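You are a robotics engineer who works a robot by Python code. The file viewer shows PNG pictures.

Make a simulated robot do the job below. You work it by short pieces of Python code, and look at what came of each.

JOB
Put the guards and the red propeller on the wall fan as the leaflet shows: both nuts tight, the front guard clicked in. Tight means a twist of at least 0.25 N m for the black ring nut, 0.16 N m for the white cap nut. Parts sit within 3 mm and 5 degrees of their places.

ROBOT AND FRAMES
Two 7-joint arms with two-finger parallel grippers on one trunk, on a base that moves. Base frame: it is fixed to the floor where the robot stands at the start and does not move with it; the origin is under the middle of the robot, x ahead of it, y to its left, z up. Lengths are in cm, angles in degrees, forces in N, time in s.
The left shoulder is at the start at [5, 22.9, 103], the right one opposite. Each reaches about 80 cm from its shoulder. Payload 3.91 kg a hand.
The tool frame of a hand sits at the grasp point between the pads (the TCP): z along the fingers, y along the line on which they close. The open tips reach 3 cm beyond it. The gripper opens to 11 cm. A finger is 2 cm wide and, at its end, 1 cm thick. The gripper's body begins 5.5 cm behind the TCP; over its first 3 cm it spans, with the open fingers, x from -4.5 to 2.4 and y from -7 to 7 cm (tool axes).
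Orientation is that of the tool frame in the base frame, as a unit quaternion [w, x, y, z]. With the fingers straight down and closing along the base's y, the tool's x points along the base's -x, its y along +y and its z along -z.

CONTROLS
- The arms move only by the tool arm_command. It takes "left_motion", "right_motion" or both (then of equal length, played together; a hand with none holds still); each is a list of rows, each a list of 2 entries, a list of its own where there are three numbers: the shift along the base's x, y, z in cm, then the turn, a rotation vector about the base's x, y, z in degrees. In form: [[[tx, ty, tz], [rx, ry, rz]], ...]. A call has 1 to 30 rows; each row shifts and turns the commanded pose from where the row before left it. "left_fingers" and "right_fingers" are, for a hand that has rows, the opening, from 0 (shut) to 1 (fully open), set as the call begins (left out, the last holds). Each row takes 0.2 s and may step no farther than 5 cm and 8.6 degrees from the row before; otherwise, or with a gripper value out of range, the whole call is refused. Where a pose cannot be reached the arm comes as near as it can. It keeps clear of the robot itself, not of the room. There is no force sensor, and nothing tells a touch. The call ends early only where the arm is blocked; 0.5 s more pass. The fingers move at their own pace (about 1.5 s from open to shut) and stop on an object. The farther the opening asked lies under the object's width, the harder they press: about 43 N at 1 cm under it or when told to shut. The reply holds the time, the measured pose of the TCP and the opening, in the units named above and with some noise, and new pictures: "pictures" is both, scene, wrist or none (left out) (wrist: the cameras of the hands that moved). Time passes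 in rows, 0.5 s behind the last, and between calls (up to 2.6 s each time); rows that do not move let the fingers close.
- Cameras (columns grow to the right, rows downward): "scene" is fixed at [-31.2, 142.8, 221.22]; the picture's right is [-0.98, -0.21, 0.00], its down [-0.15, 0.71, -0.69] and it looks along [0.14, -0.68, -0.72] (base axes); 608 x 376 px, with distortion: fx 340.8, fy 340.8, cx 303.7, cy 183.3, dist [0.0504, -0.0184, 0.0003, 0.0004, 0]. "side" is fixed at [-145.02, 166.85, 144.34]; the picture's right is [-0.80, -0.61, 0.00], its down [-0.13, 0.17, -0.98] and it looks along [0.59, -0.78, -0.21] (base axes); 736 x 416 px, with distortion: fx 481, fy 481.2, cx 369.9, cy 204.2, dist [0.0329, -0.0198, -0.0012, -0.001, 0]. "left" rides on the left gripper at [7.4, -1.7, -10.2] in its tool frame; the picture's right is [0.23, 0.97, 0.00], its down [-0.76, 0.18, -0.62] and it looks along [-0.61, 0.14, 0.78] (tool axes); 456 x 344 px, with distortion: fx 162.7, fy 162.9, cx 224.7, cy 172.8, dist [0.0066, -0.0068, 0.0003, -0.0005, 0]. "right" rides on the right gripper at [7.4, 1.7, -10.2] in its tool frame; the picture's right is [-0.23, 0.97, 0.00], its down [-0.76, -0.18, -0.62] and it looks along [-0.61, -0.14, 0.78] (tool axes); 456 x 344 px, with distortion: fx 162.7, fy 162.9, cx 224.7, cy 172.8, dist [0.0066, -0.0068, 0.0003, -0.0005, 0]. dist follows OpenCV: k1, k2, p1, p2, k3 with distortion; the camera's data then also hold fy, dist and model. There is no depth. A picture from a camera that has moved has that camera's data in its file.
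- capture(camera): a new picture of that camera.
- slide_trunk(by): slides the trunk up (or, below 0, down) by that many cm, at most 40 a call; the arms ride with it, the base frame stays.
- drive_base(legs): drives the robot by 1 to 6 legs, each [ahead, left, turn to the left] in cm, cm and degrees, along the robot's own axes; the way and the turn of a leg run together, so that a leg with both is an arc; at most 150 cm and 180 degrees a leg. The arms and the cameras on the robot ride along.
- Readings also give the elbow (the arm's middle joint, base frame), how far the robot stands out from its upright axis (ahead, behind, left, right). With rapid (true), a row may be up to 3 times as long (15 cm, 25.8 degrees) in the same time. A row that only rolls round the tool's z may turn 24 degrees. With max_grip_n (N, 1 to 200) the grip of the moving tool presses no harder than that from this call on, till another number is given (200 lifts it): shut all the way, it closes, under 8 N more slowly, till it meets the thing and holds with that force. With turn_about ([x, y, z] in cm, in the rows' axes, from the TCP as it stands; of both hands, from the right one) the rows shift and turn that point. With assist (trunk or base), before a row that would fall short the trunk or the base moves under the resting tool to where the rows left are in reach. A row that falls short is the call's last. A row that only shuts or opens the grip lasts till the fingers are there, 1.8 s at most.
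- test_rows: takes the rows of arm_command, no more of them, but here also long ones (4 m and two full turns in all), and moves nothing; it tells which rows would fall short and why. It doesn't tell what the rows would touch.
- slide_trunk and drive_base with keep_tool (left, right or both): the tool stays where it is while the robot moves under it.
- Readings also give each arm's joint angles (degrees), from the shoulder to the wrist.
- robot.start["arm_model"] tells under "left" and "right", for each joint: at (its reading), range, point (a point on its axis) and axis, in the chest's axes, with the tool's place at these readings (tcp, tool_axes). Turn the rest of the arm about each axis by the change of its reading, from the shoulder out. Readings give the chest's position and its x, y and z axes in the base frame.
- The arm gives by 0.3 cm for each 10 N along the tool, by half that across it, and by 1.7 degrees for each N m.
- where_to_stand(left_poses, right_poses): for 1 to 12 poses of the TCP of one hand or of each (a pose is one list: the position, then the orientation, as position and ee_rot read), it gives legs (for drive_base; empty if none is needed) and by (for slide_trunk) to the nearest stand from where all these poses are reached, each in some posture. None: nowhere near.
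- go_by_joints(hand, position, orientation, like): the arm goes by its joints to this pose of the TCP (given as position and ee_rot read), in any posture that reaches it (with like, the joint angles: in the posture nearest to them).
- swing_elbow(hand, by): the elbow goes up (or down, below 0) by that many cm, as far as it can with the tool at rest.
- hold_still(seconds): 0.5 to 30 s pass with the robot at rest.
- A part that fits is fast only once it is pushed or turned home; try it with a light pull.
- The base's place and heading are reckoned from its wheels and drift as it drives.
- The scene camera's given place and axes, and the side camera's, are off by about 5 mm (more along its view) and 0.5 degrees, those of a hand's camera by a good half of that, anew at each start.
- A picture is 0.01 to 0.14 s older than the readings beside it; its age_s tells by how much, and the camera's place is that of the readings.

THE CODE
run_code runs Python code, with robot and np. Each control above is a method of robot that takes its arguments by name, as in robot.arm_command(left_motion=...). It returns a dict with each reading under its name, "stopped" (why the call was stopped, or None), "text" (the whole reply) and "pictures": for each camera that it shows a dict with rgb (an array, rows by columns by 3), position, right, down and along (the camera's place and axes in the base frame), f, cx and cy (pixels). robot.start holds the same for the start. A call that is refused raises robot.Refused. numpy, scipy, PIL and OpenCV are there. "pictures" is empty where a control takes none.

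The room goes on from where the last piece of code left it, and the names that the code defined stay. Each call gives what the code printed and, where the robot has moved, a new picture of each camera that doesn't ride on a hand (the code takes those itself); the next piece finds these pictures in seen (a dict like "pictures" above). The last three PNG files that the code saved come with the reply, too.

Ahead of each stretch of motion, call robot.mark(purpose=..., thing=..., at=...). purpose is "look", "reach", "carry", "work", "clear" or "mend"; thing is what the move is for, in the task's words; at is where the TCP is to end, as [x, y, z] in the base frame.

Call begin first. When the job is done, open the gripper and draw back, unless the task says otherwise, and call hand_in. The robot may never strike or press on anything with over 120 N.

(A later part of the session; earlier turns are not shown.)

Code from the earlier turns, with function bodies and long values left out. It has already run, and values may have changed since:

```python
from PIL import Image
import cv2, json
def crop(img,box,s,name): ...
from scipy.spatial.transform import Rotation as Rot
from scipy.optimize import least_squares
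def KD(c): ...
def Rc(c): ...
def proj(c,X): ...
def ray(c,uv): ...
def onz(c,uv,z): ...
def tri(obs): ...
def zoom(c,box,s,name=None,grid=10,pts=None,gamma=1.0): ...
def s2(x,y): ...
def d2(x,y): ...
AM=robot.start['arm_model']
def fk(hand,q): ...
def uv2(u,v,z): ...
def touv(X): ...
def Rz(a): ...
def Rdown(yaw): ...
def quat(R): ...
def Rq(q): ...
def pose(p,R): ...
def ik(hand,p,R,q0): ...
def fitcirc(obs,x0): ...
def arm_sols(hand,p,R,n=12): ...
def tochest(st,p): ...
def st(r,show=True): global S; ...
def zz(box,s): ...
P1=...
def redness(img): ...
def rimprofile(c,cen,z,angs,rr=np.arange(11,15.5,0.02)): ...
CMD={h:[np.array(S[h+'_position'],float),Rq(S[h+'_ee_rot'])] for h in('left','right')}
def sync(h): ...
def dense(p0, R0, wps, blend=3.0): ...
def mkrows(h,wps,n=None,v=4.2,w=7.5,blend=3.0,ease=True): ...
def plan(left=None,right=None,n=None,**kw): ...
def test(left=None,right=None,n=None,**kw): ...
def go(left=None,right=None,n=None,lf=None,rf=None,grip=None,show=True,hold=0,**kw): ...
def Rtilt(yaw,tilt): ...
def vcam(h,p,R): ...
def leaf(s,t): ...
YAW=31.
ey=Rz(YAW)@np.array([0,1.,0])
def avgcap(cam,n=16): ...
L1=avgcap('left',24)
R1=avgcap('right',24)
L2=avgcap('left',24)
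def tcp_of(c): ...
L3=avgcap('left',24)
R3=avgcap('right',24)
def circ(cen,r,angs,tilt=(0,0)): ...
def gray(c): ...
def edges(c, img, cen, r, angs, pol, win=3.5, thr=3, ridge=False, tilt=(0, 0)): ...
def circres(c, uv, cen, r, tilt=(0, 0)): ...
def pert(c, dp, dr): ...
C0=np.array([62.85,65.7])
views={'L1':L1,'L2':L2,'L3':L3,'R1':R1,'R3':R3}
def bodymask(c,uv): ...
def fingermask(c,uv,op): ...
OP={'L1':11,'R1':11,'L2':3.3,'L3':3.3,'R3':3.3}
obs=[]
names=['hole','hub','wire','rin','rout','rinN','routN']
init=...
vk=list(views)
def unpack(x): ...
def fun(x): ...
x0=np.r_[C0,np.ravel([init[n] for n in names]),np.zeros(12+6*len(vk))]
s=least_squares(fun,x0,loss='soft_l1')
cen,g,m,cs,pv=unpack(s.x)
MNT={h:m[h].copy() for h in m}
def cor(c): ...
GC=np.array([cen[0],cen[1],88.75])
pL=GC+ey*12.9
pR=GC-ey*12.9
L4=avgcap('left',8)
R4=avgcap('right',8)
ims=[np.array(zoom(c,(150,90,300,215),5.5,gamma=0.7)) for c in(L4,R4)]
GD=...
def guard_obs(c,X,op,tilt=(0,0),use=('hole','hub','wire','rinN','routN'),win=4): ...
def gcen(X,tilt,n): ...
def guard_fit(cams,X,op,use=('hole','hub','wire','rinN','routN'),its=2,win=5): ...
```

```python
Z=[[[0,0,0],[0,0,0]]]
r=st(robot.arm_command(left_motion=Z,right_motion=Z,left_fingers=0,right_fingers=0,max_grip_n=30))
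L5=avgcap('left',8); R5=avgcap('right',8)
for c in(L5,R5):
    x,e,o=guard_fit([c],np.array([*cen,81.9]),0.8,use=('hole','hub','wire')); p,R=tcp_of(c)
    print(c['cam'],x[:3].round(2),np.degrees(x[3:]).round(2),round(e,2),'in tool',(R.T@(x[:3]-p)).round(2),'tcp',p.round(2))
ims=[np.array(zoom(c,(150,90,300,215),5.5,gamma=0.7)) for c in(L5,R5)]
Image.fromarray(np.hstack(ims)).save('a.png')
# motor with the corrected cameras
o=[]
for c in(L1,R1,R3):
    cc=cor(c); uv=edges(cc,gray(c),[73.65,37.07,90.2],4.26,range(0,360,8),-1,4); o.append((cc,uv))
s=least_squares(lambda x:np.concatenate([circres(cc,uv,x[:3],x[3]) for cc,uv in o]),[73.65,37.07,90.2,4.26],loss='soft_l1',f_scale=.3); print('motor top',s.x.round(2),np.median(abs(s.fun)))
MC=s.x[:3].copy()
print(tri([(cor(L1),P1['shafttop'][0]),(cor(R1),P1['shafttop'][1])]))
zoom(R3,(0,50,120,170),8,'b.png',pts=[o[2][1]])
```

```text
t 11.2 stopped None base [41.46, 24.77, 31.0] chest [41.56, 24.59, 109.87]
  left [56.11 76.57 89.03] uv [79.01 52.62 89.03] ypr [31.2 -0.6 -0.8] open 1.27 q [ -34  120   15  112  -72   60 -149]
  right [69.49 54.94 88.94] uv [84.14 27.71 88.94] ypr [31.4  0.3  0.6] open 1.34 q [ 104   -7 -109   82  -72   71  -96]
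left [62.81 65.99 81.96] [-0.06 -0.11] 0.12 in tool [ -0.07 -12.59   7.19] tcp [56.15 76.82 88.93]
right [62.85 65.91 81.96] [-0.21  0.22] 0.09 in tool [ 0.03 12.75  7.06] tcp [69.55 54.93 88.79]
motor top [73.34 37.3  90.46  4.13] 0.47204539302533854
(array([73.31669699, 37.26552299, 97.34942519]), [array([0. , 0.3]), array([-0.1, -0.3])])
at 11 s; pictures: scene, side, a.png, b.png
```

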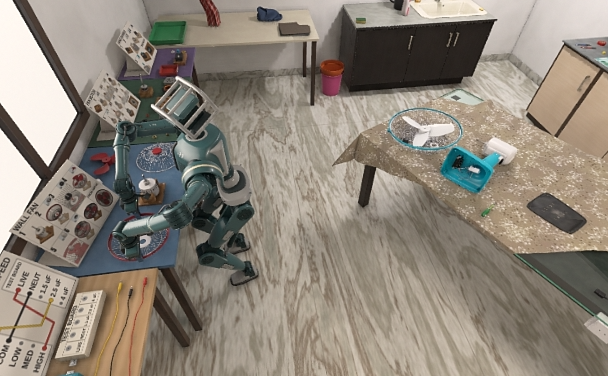

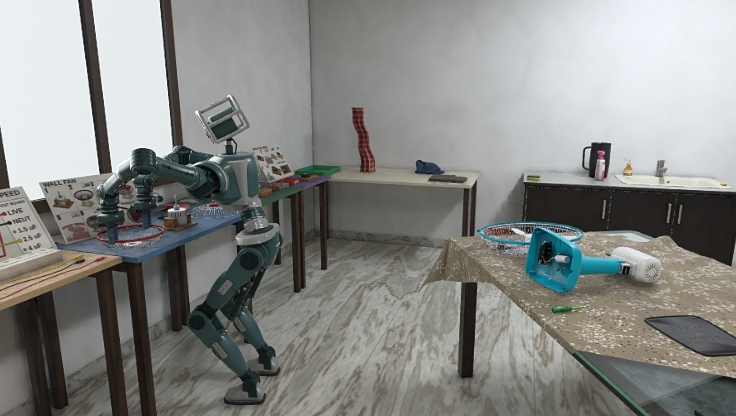

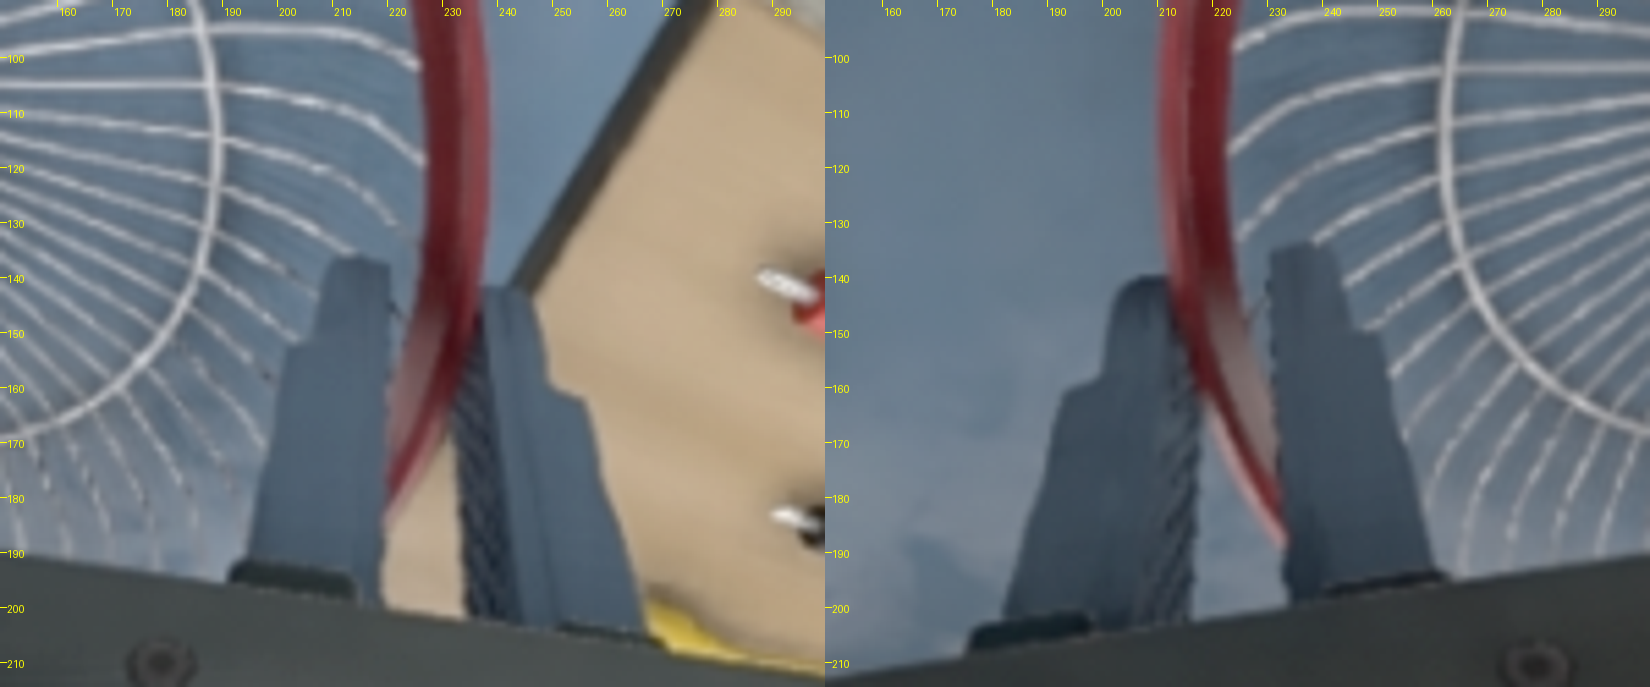

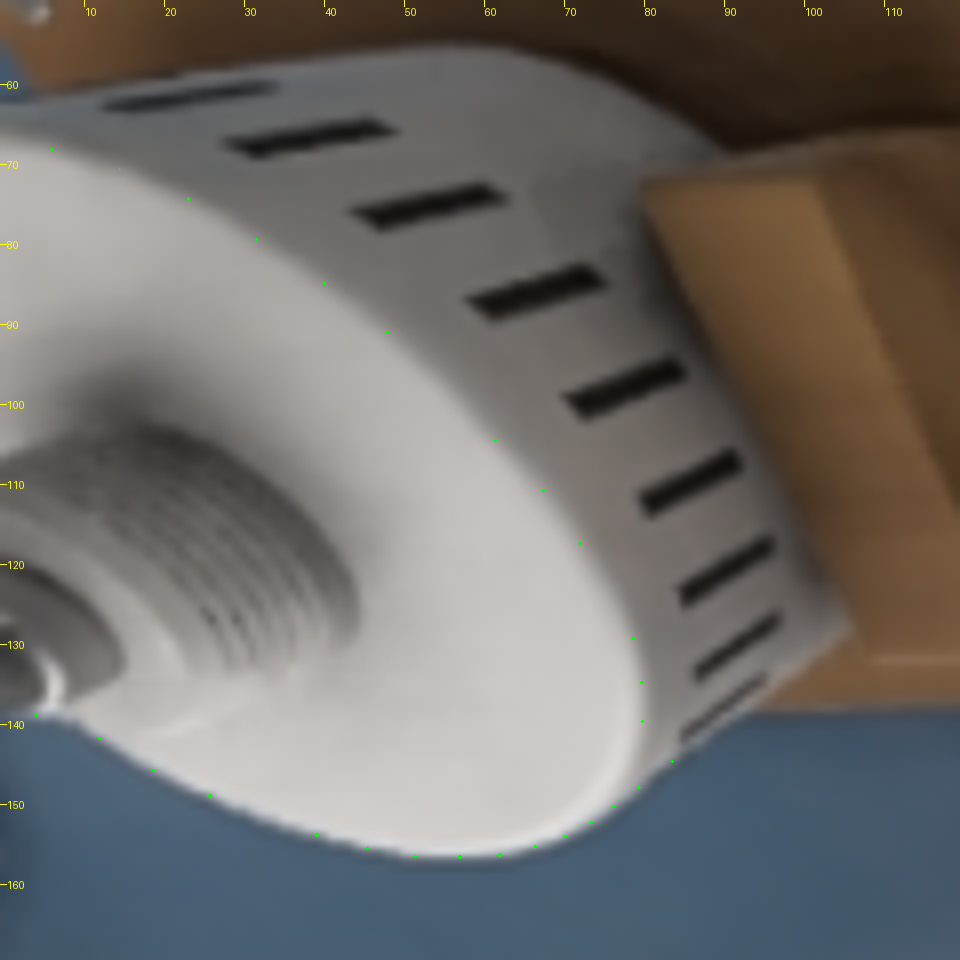

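```python
MC=np.array([73.33,37.28,90.45])
robot.mark(purpose='carry',thing='rear guard',at=[float(a) for a in MC-ey*12.9+[0,0,7.2]])
up=np.array([0,0,1.])
go(left=[(pL+up*4,Rdown(YAW))],right=[(pR+up*4,Rdown(YAW))],v=1.8)
L6=avgcap('left',8); R6=avgcap('right',8)
for c in(L6,R6):
    x,e,o=guard_fit([c],np.array([62.83,65.95,85.7]),1.2,use=('hole','hub','wire'),its=3); p,R=tcp_of(c)
    print(c['cam'],x[:3].round(2),np.degrees(x[3:]).round(2),round(e,2),'in tool',(R.T@(x[:3]-p)).round(2),'tcp',p.round(2))
ims=[np.array(zoom(c,(150,90,300,215),5.5,gamma=0.7)) for c in(L6,R6)]
Image.fromarray(np.hstack(ims)).save('a.png'); zoom(R6,(0,0,456,240),3.5,'b.png',grid=20)
```

```text
t 12.4 stopped None base [41.46, 24.77, 31.0] chest [41.58, 24.61, 109.87]
  left [56.38 76.65 92.84] uv [79.29 52.61 92.84] ypr [31.  -0.7 -1.2] open 1.26 q [ -29  120   16  112  -69   66 -151]
  right [69.38 54.95 92.86] uv [84.04 27.76 92.86] ypr [31.4  0.4  0.6] open 1.31 q [ 108   -6 -106   82  -70   75  -97]
  err left [ 0.08 -0.15  0.09] [-1.2 -0.7 -0. ]
  err right [-0.21  0.26  0.11] [0.6 0.4 0.4]
left [62.84 65.95 85.88] [ 0.32 -0.65] 0.11 in tool [  0.03 -12.62   7.15] tcp [56.29 76.91 92.75]
right [62.91 65.8  85.87] [ 0.09 -0.21] 0.1 in tool [-0.17 12.72  7.21] tcp [69.44 54.75 92.88]
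at 12 s; pictures: scene, side, a.png, b.png
```

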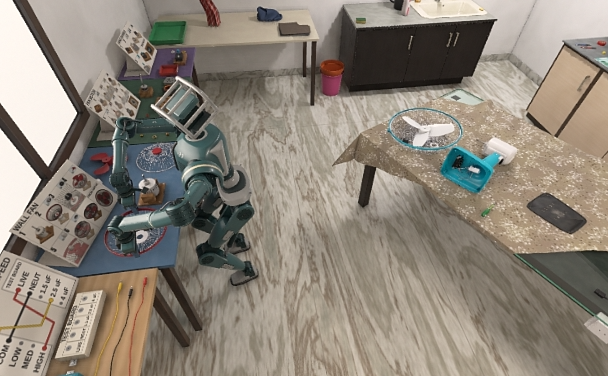

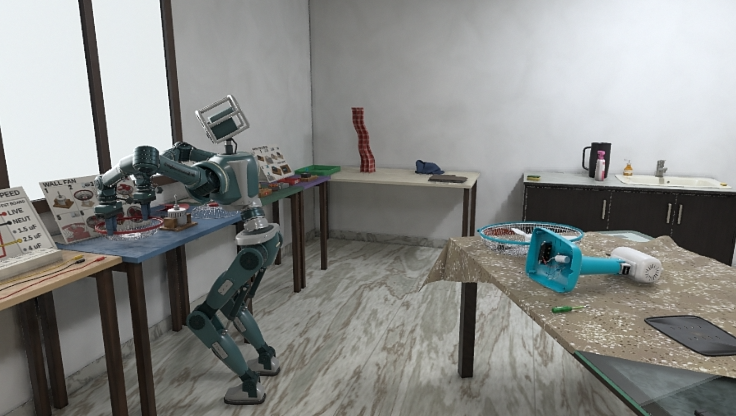

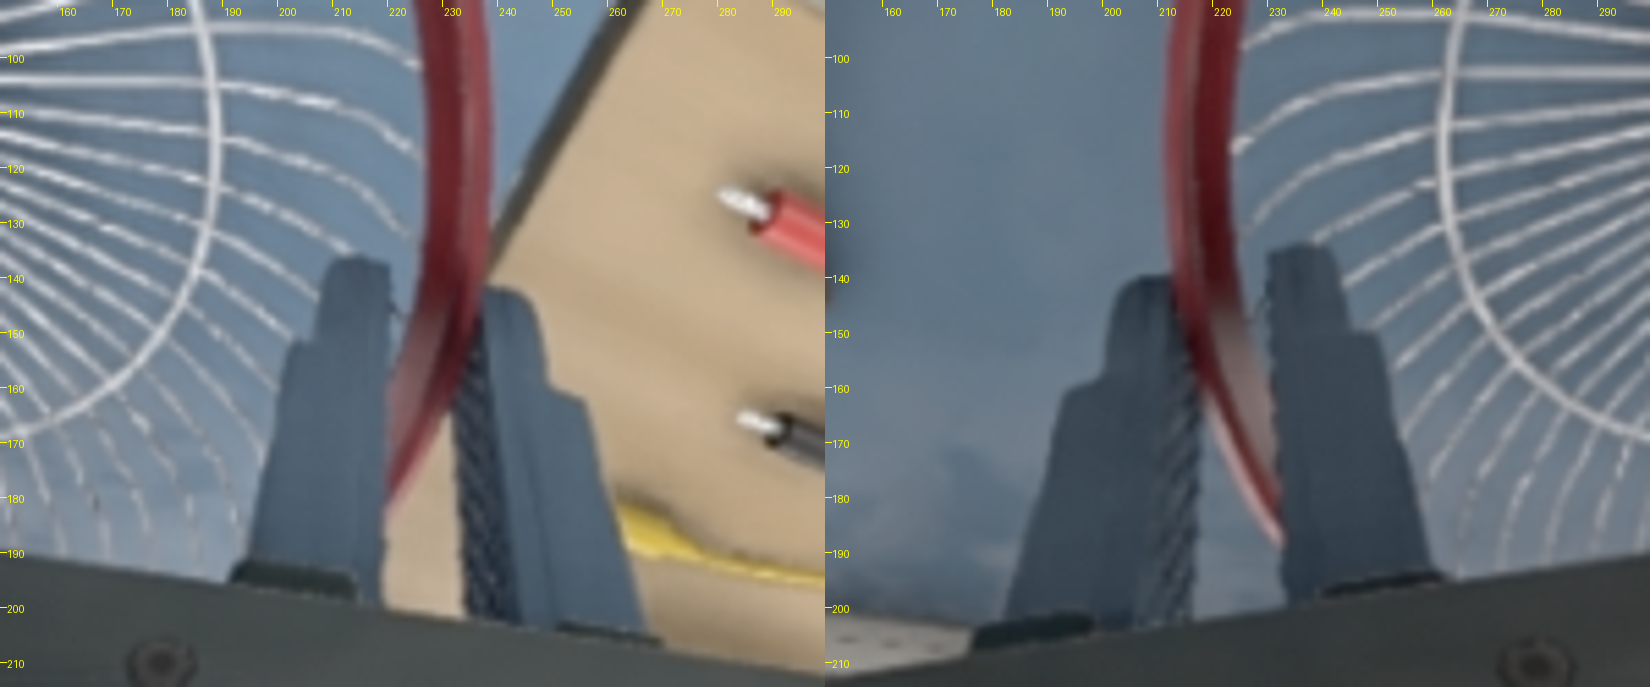

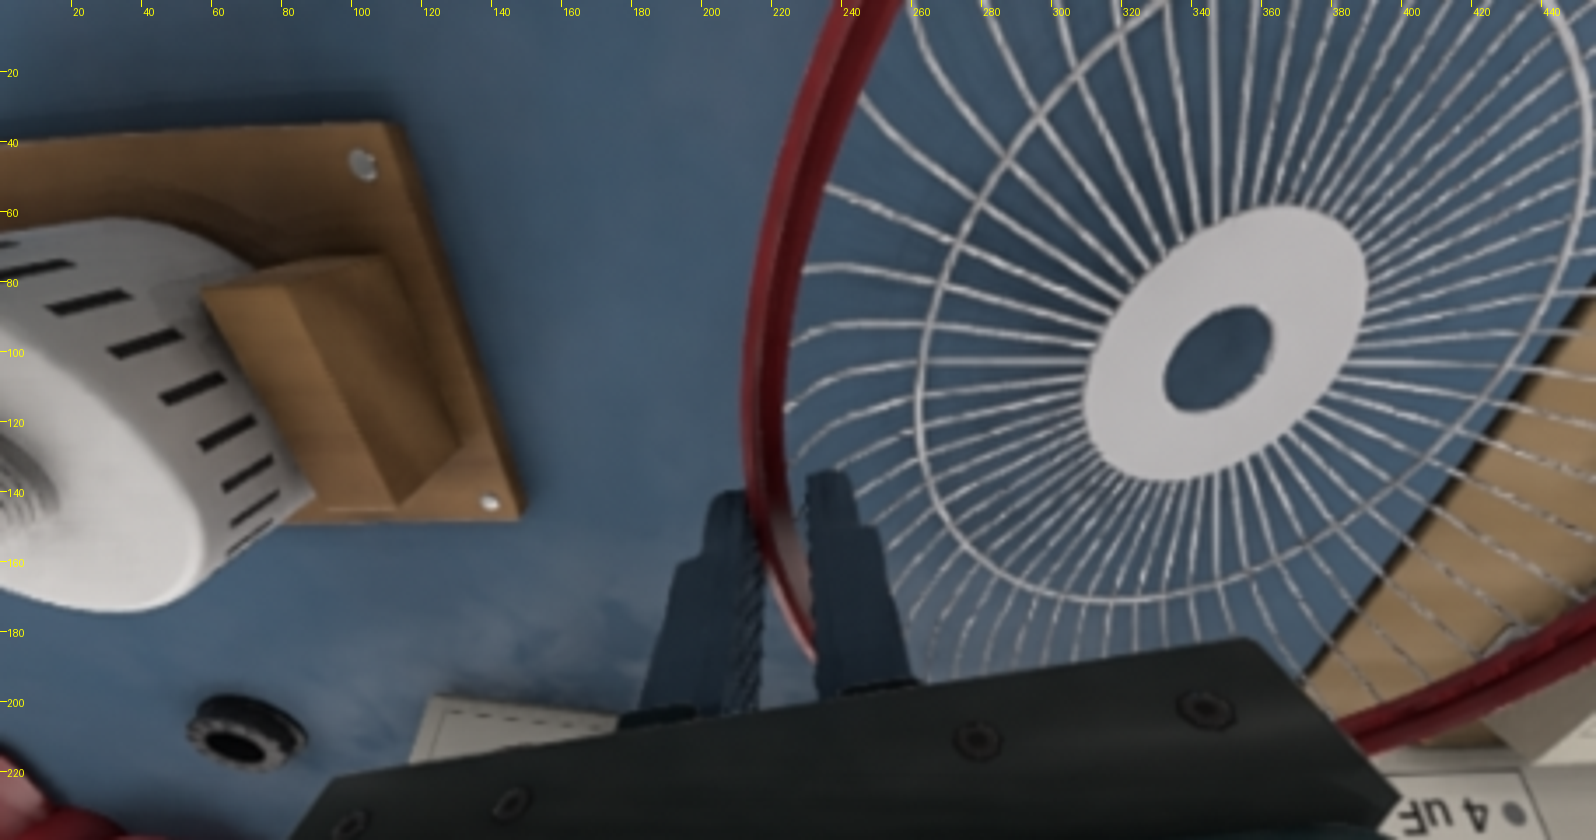

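```python
def both(cen,r=12.72,**kw): 
    return dict(left=[(np.array(c)+ey*r,Rdown(YAW)) for c in cen],right=[(np.array(c)-ey*r,Rdown(YAW)) for c in cen],**kw)
g0=np.array([cen[0],cen[1],92.75]); g1=np.array([MC[0]+0.07,MC[1]-0.14,106.2]); d=(g1-g0)*[1,1,0]; d/=np.linalg.norm(d)
path=[g0+d*2+up*7,np.r_[(g0+d*10)[:2],106.2],g1]
a=both(path,v=3.2); W,rows=plan(**a); t=robot.test_rows(**rows)['text']; print(t)
if t.startswith('every row'):
    go(**a)
    L7=avgcap('left',16); R7=avgcap('right',16)
    for c in(L7,R7):
        x,e,o=guard_fit([c],np.array([MC[0],MC[1],99.3]),1.2,use=('hole','hub','wire'),its=3); p,R=tcp_of(c)
        print(c['cam'],x[:3].round(2),np.degrees(x[3:]).round(2),round(e,2),'in tool',(R.T@(x[:3]-p)).round(2),'tcp',p.round(2))
    zoom(L7,(0,0,456,240),3.5,'a.png',grid=20); zoom(R7,(0,0,456,240),3.5,'b.png',grid=20)
```

```text
left hand would fall short: row 12, 13 (row 12: joint 2 at its end (1 is at the shoulder); short by 0.6 cm and 0.0 degrees; the last pose is in reach with the trunk moved by -10.0 cm; with assist the robot looks for a place from which the rows are in reach)
at 12 s; pictures: scene, side
```

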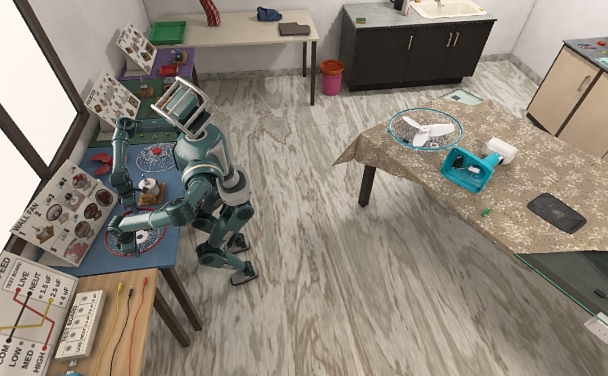

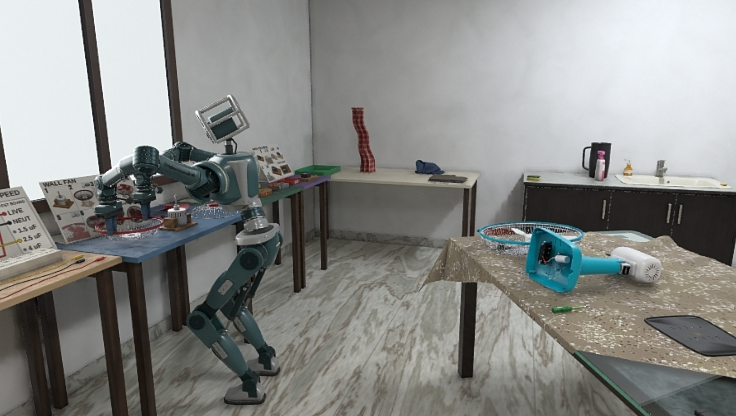

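```python
def chestT():
    return np.array(S['chest position']),np.array(S['chest axes']).T
def tolocal(p,R):
    c,M=chestT(); return M.T@(np.array(p)-c),M.T@R
def manifold(hand,p,R,q0,step=8,nmax=30):
    # self motion both ways from q0
    pc,Rl=tolocal(p,R); rg=np.array(AM[hand]['range']); q,e=ik(hand,pc,Rl,np.array(q0,float)); out=[q]
    def J(q):
        t,Rr,_=fk(hand,q); M=[]
        for i in range(7):
            d=np.zeros(7); d[i]=.01; t2,R2,_=fk(hand,q+d); M.append(np.r_[t2-t,20*Rot.from_matrix(R2@Rr.T).as_rotvec()]/.01)
        return np.array(M).T
    for sg in(1,-1):
        qq=q.copy(); prev=None
        for k in range(nmax):
            n=np.linalg.svd(J(qq))[2][-1]
            if prev is None: n=n*sg*np.sign(n[0])
            elif n@prev<0:n=-n
            prev=n; q2=qq+n*step
            if (q2<rg[:,0]).any() or (q2>rg[:,1]).any(): break
            qq,e=ik(hand,pc,Rl,q2)
            out.append(qq) if sg==1 else out.insert(0,qq)
    return [(o,fk(hand,o)[2][3]) for o in out],e
print(S['left_elbow'])
for nm,p,R,q0 in [('now',CMD['left'][0],Rdown(YAW),S['left_joint angles']),('end',g1+ey*12.72,Rdown(YAW),[-20,140,40,120,-50,90,-150]),('low',g1+ey*12.72-up*8.6,Rdown(YAW),[-20,140,40,120,-50,90,-150])]:
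    print(nm)
    for q,el in manifold('left',p,R,q0,step=16,nmax=14)[0]: print('  ',q.round(0),el.round(0))
```

```text
[28.55, 74.54, 122.91]
now
   [ -60.  104.   60.  112.  -84.   86. -145.] [14. 52.  4.]
   [ -51.  106.   48.  112.  -82.   83. -146.] [14. 52.  5.]
   [ -42.  109.   36.  112.  -79.   78. -147.] [14. 52.  7.]
   [ -34.  114.   26.  112.  -75.   73. -148.] [14. 51. 10.]
   [ -29.  121.   16.  112.  -70.   66. -150.] [14. 49. 13.]
   [ -26.  128.    8.  112.  -63.   59. -154.] [15. 47. 17.]
   [ -25.  136.    2.  112.  -55.   52. -159.] [16. 44. 20.]
   [ -25.  144.   -4.  112.  -45.   46. -166.] [17. 41. 22.]
end
   [-62. 147.  90. 117. -62.  91. -95.] [29. 38. 13.]
low
   [-66. 147.  79. 123. -72.  79. -93.] [30. 38. 11.]
at 12 s; pictures: none, as the robot has not moved
```

```python
def both2(cs,r=12.72,**kw):
    # cs: list of (centre, yaw)
    return dict(left=[(np.array(c)+Rz(y)@np.array([0,r,0]),Rdown(y)) for c,y in cs],right=[(np.array(c)-Rz(y)@np.array([0,r,0]),Rdown(y)) for c,y in cs],**kw)
for dy in(-15,-30,-45,15,30):
    a=both2([(path[0],YAW),(path[1],YAW+dy*.3),((path[1]+g1)/2,YAW+dy*.65),(g1,YAW+dy),(g1-up*9,YAW+dy)],v=3.2); print(dy,end=' '); test(**a)
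```

```text
-15 16 rows: left hand would fall short: row 12, 13 (row 12: joint 1, 2 at its end (1 is at the shoulder); short by 0.4 cm and 0.0 degrees; the last pose is in reach with the trunk moved by -25.0 cm; with assist the robot looks for a place from which the rows are in reach)
-30 16 rows: left hand would fall short: row 12, 13 (row 12: joint 1, 2 at its end (1 is at the shoulder); short by 2.2 cm and 2.0 degrees; the last pose is in reach with the trunk moved by -25.0 cm; with assist the robot looks for a place from which the rows are in reach)
-45 17 rows: left hand would fall short: row 12, 13, 14 (row 12: joint 1, 2 at its end (1 is at the shoulder); short by 2.3 cm and 3.0 degrees; the last pose is in reach with the trunk moved by -25.0 cm; with assist the robot looks for a place from which the rows are in reach)
right hand would fall short: row 17 (row 17: joint 4 at its end (1 is at the shoulder); short by 1.0 cm and 0.0 degrees; the last pose is in reach with the trunk moved by -5.0 cm; with assist the robot looks for a place from which the rows are in reach)
15 16 rows: left hand would fall short: row 13 (row 13: joint 2 at its end (1 is at the shoulder); short by 2.0 cm and 1.0 degrees; another posture of the arm reaches the last pose; with assist the robot looks for a place from which the rows are in reach)
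30 17 rows: left hand would fall short: row 13, 14 (row 13: joint 2 at its end (1 is at the shoulder); short by 0.7 cm and 0.0 degrees; another posture of the arm reaches the last pose; with assist the robot looks for a place from which the rows are in reach)
at 12 s; pictures: scene, side
```

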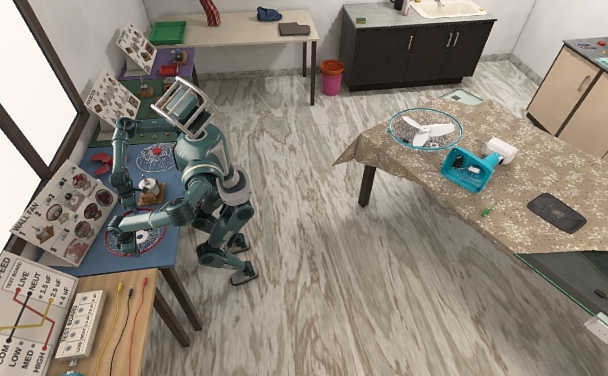

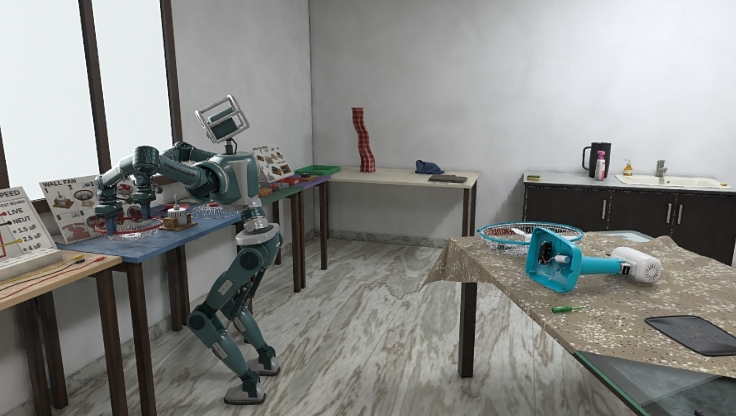

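```python
for sh in(7,10):
  for nm,z in(('end',0),('low',-8.8)):
    print(sh,nm)
    o,e=manifold('left',g1+ey*(12.72+sh)+up*z,Rdown(YAW),[-40,135,50,120,-60,90,-130],step=16,nmax=14)
    for q,el in o: print('  ',q.round(0),el.round(0),round(e,2))
  a=both([path[0],path[1],g1+ey*sh,g1+ey*sh-up*9],v=3.2); test(**a)
```

```text
7 end
   [ -62.  136.   90.  121.  -63.   96. -101.] [26. 43. 11.] 0.0
   [ -53.  137.   80.  121.  -59.   90. -105.] [24. 43. 14.] 0.0
   [ -44.  139.   70.  121.  -55.   84. -109.] [23. 42. 17.] 0.0
   [ -36.  142.   60.  121.  -50.   78. -113.] [21. 41. 20.] 0.0
   [ -28.  146.   51.  121.  -45.   73. -119.] [19. 39. 23.] 0.0
7 low
   [ -63.  136.   74.  127.  -72.   81. -101.] [26. 43. 10.] 0.0
   [ -54.  139.   64.  127.  -68.   74. -103.] [25. 42. 14.] 0.0
   [ -45.  143.   55.  127.  -64.   67. -107.] [24. 40. 17.] 0.0
14 rows: every row is in reach
10 end
   [ -61.  131.   89.  122.  -63.   98. -106.] [24. 45. 10.] 0.0
   [ -52.  131.   79.  122.  -60.   92. -109.] [23. 45. 13.] 0.0
   [ -43.  133.   68.  122.  -56.   87. -112.] [21. 44. 16.] 0.0
   [ -34.  136.   58.  122.  -52.   81. -116.] [19. 43. 19.] 0.0
   [ -26.  141.   48.  122.  -47.   75. -121.] [17. 41. 22.] 0.0
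   [ -20.  146.   40.  122.  -41.   70. -127.] [15. 39. 24.] 0.0
10 low
   [ -62.  130.   73.  129.  -73.   83. -105.] [24. 45. 10.] 0.0
   [ -52.  133.   62.  129.  -69.   76. -107.] [23. 45. 13.] 0.0
   [ -44.  136.   53.  129.  -65.   70. -110.] [22. 43. 16.] 0.0
   [ -36.  142.   44.  129.  -60.   63. -114.] [21. 41. 19.] 0.0
13 rows: every row is in reach
at 12 s; pictures: scene, side
```

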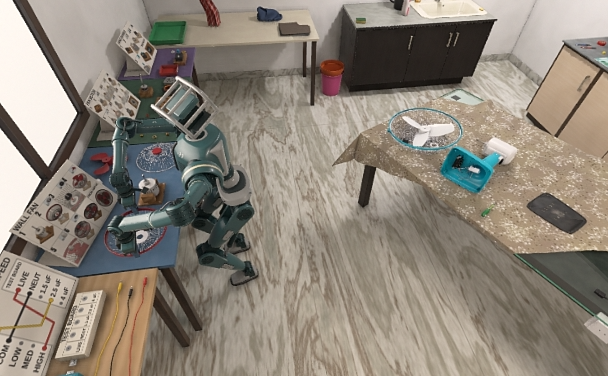

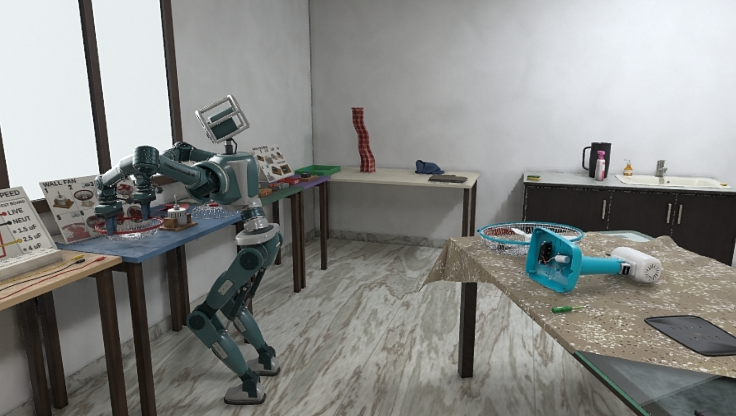

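```python
a=both([path[0],path[1],g1+ey*9],v=3.2)
go(**a)
L7=avgcap('left',16); R7=avgcap('right',16)
for c in(L7,R7):
    x,e,o=guard_fit([c],np.array([MC[0],MC[1],99.3])+ey*9,1.2,use=('hole','hub','wire'),its=3); p,R=tcp_of(c)
    print(c['cam'],x[:3].round(2),np.degrees(x[3:]).round(2),round(e,2),'in tool',(R.T@(x[:3]-p)).round(2),'tcp',p.round(2))
zoom(L7,(0,0,456,240),3.5,'a.png',grid=20); zoom(R7,(0,0,456,240),3.5,'b.png',grid=20)
```

```text
t 15.1 stopped None base [41.46, 24.77, 31.0] chest [41.62, 24.71, 110.07]
  left [ 62.1   55.8  106.26] uv [ 77.49  31.06 106.26] ypr [31.3 -0.4 -0.2] open 1.28 q [ -31  140   54  122  -50   77 -117]
  right [ 75.24  34.03 106.28] uv [ 82.35   6.1  106.28] ypr [31.2  0.1 -0. ] open 1.29 q [123  34 -96 117 -60  90 -99]
  err left [-0.11  0.04  0.06] [-0.2 -0.4  0.3]
  err right [-0.08  0.08  0.08] [-0.   0.1  0.2]
left [68.71 45.08 99.23] [ 0.45 -0.15] 0.18 in tool [  0.02 -12.7    7.03] tcp [ 62.08  55.97 106.17]
right [68.9  44.99 99.11] [0.31 0.14] 0.12 in tool [-0.14 12.78  7.07] tcp [ 75.4   33.96 106.13]
at 15 s; pictures: scene, side, a.png, b.png
```

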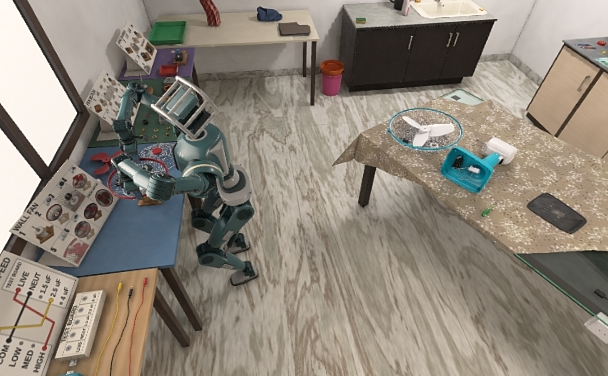

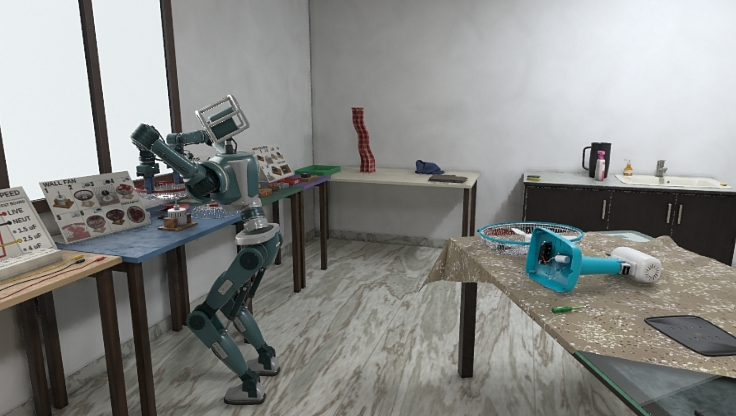

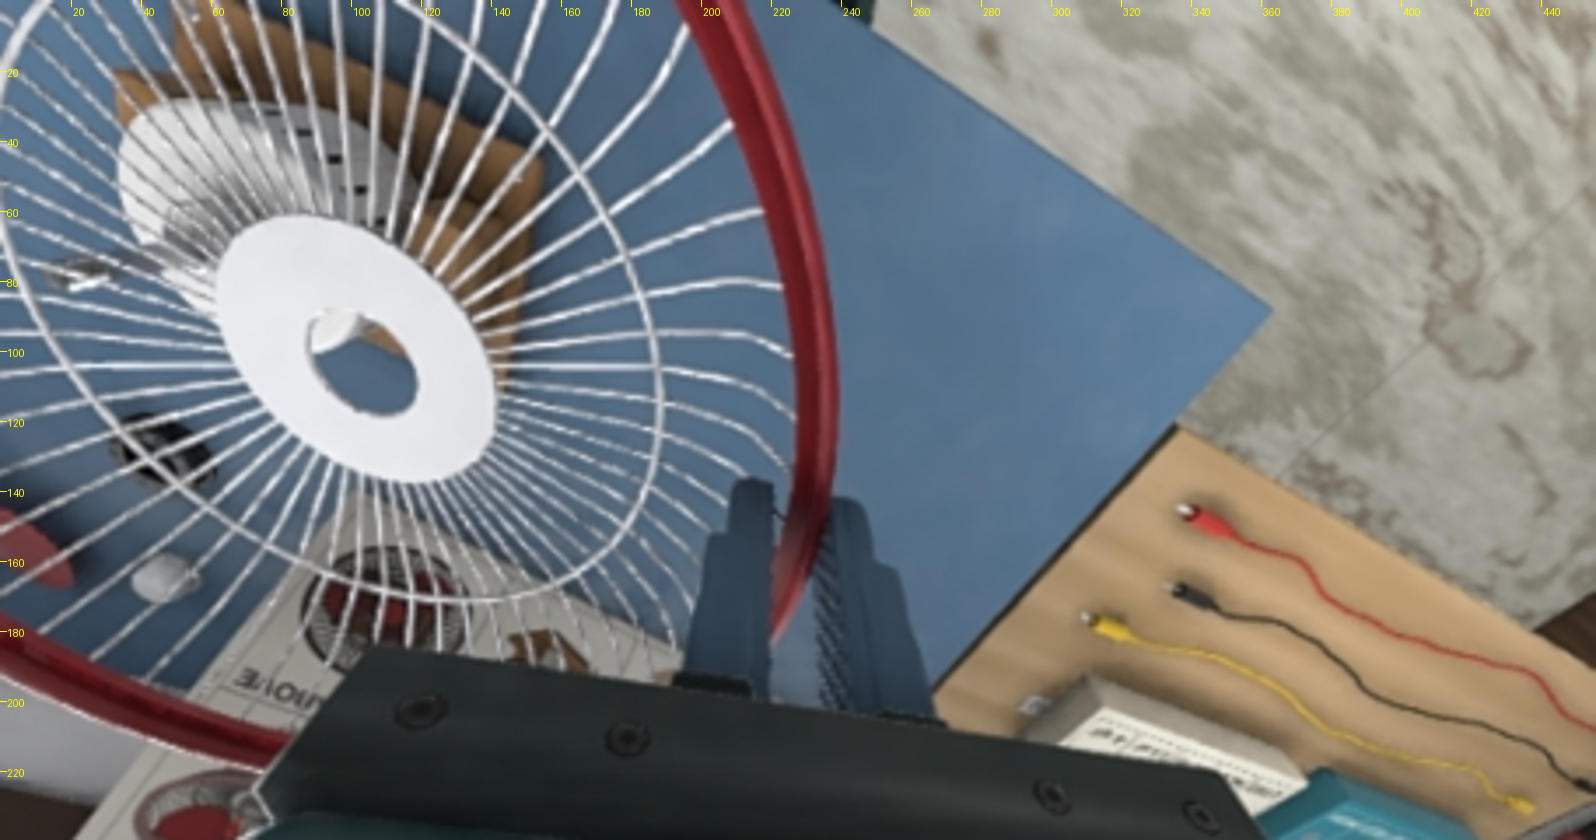

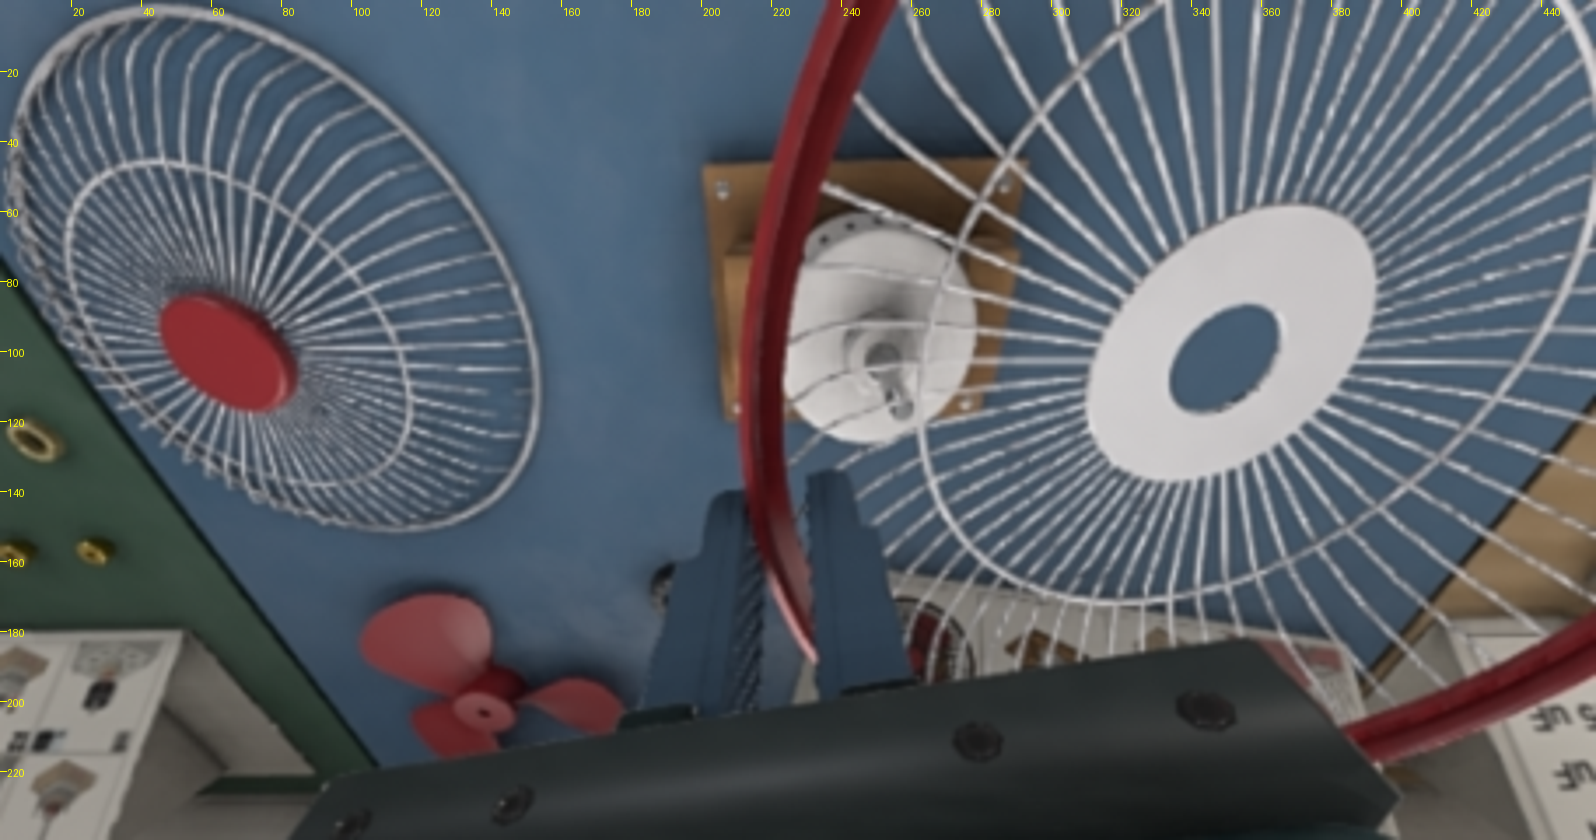

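```python
L7=avgcap('left',32); R7=avgcap('right',32)
zoom(L7,(5,50,75,100),16,'a.png',grid=5); zoom(R7,(225,75,280,130),18,'b.png',grid=5)
ims=[np.array(zoom(R7,(95,160,185,225),9,gamma=.7))]; Image.fromarray(np.hstack(ims)).save('c.png')
```

```text
at 15 s; pictures: a.png, b.png, c.png
```

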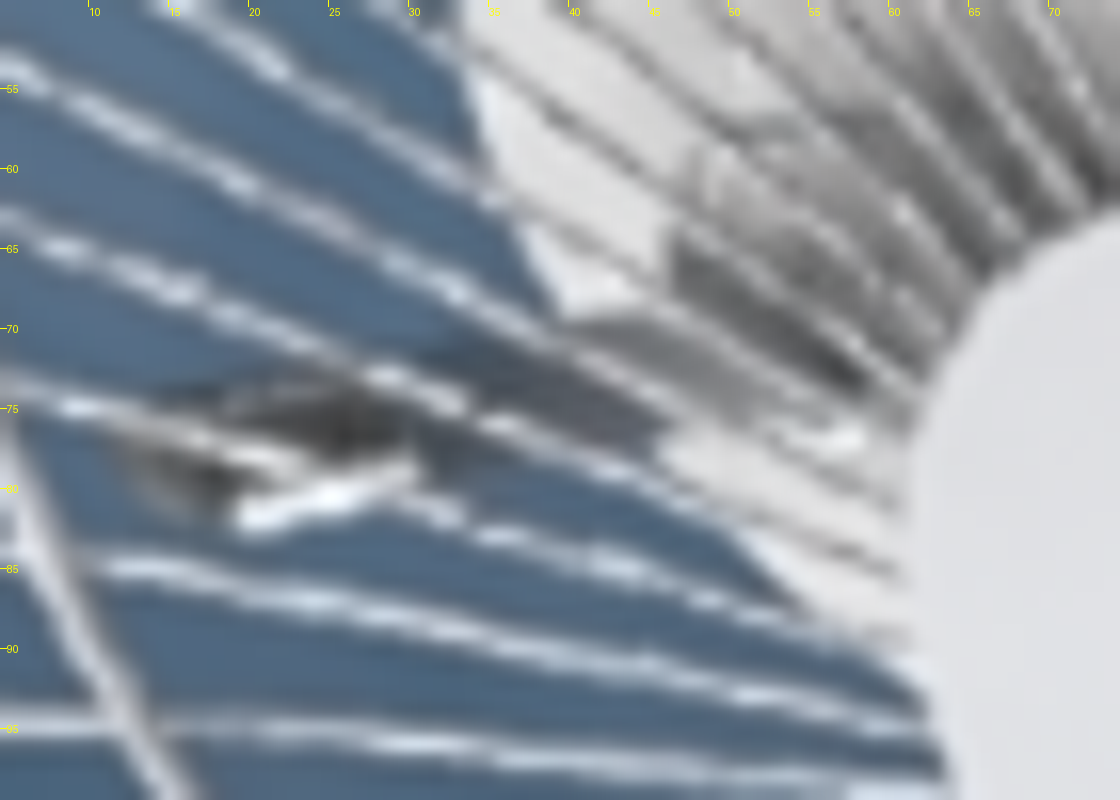

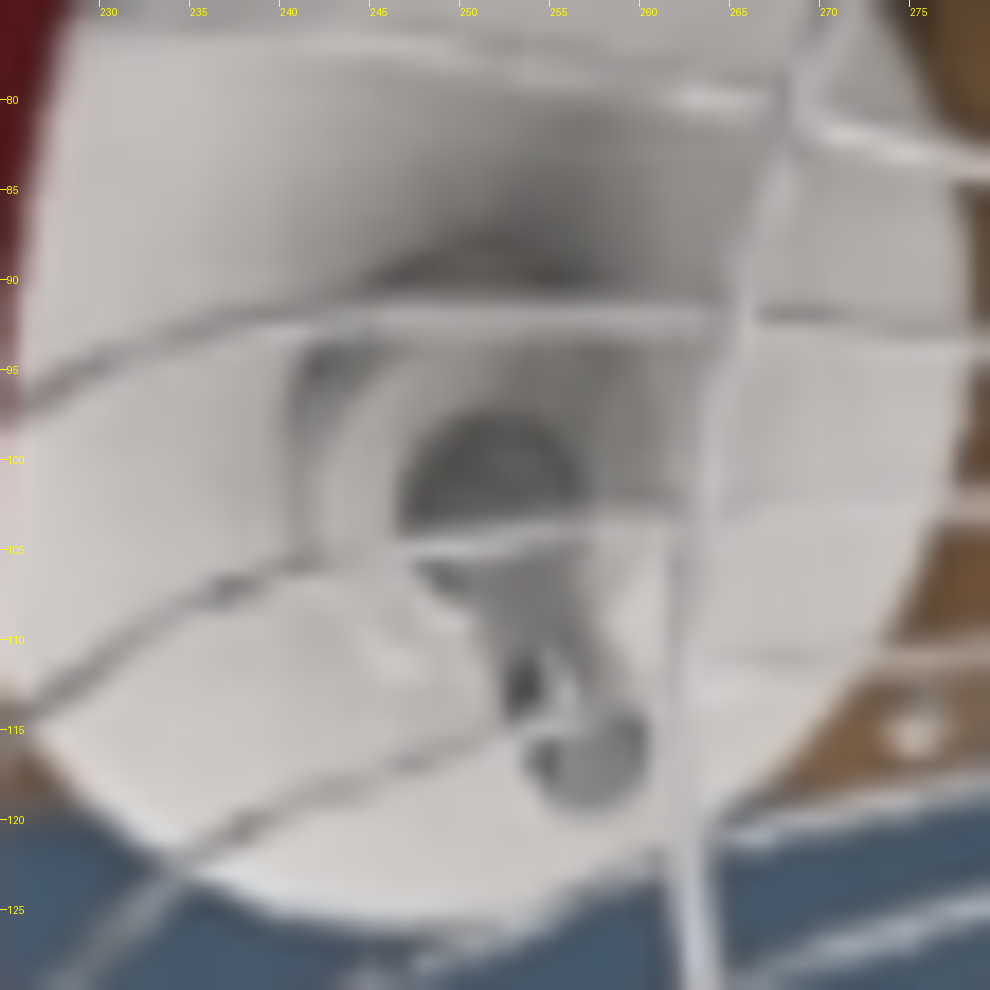

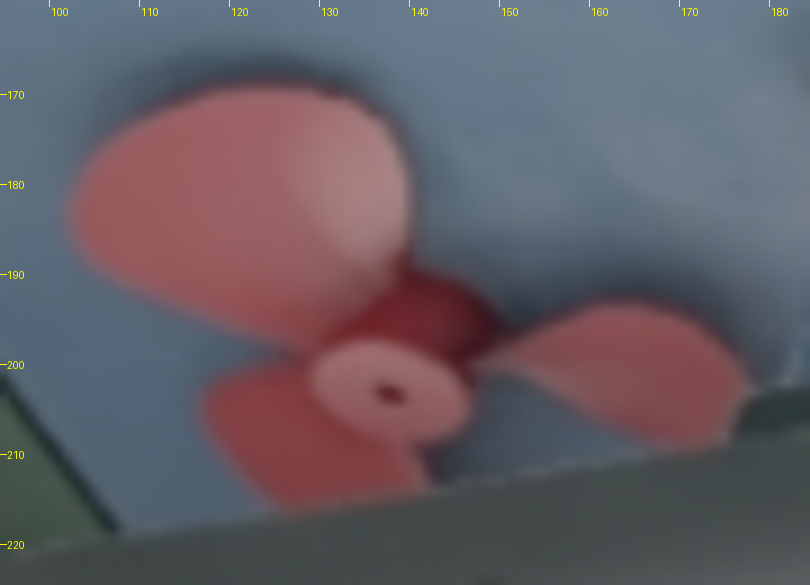

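```python
X,e=tri([(cor(L7),(15.8,78.5)),(cor(R7),(257.1,116.8))]); print('shaft top',X.round(2),e)
X2,e=tri([(cor(L7),(15.8,78.5)),(cor(R7),(257.1,116.8)),(cor(L1),P1['shafttop'][0]),(cor(R1),P1['shafttop'][1])]); print('shaft top',X2.round(2),e)
def overlay(c,cen,specs): return [proj(cor(c),circ([cen[0],cen[1],z],r,range(0,360,15))) for r,z in specs]
specs=[(4.25,90.3),(1.35,90.4),(1.35,92.1),(0.68,92.1),(0.68,92.7),(0.4,97.4)]
zoom(R7,(215,55,290,135),12,'a.png',grid=5,pts=overlay(R7,X,specs)); zoom(R3,(0,60,100,165),9,'b.png',pts=overlay(R3,X,specs))
def drive(legs,**kw):
    b0=np.array(S['robot x, y, heading']); r=st(robot.drive_base(legs=legs,**kw)); b1=np.array(r['robot x, y, heading'])
    M=Rz(b1[2]-b0[2])
    for h in CMD:
        CMD[h]=[M@(CMD[h][0]-np.r_[b0[:2],0])+np.r_[b1[:2],0],M@CMD[h][1]]
        print('  err',h,(np.array(r[h+'_position'])-CMD[h][0]).round(2))
    return r
drive([[0,-9,0]])
L8=avgcap('left',24); R8=avgcap('right',24)
cm=(CMD['left'][0]+CMD['right'][0])/2; print(cm)
for c in(L8,R8):
    x,e,o=guard_fit([c],cm-up*7.03,1.2,use=('hole','hub','wire'),its=3); p,R=tcp_of(c)
    print(c['cam'],x[:3].round(2),np.degrees(x[3:]).round(2),round(e,2),'in tool',(R.T@(x[:3]-p)).round(2),'tcp',p.round(2))
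Image.fromarray(np.vstack([np.array(zoom(L8,(20,20,240,160),5,grid=20)),np.array(zoom(R8,(210,20,430,160),5,grid=20))])).save('c.png')
```

```text
shaft top [73.29 37.27 97.89] [array([0.1, 0.5]), array([-0.1, -0.5])]
shaft top [73.24 37.31 97.74] [array([2. , 0.2]), array([ 0.2, -1.2]), array([-1. ,  0.4]), array([-0.,  0.])]
t 16.7 stopped None base [45.88, 17.42, 31.0] chest [45.84, 17.4, 110.04]
  left [ 66.65  48.64 106.24] uv [ 79.31  22.77 106.24] ypr [31.2 -0.2 -0.4] open 1.28 q [ -31  140   54  122  -49   77 -117]
  right [ 79.48  26.86 106.18] uv [ 83.87  -2.09 106.18] ypr [31.1  0.1 -0. ] open 1.29 q [123  34 -96 117 -60  90 -99]
  err left [0.02 0.23 0.04]
  err right [-0.26  0.26 -0.02]
[ 73.18465733  37.50450571 106.2       ]
left [73.13 37.85 99.25] [ 0.38 -0.24] 0.1 in tool [ 1.00e-02 -1.27e+01  7.05e+00] tcp [ 66.52  48.75 106.21]
right [73.08 37.83 99.27] [0.22 0.06] 0.19 in tool [-0.13 12.78  7.03] tcp [ 79.57  26.79 106.25]
at 17 s; pictures: scene, side, a.png, b.png, c.png
```

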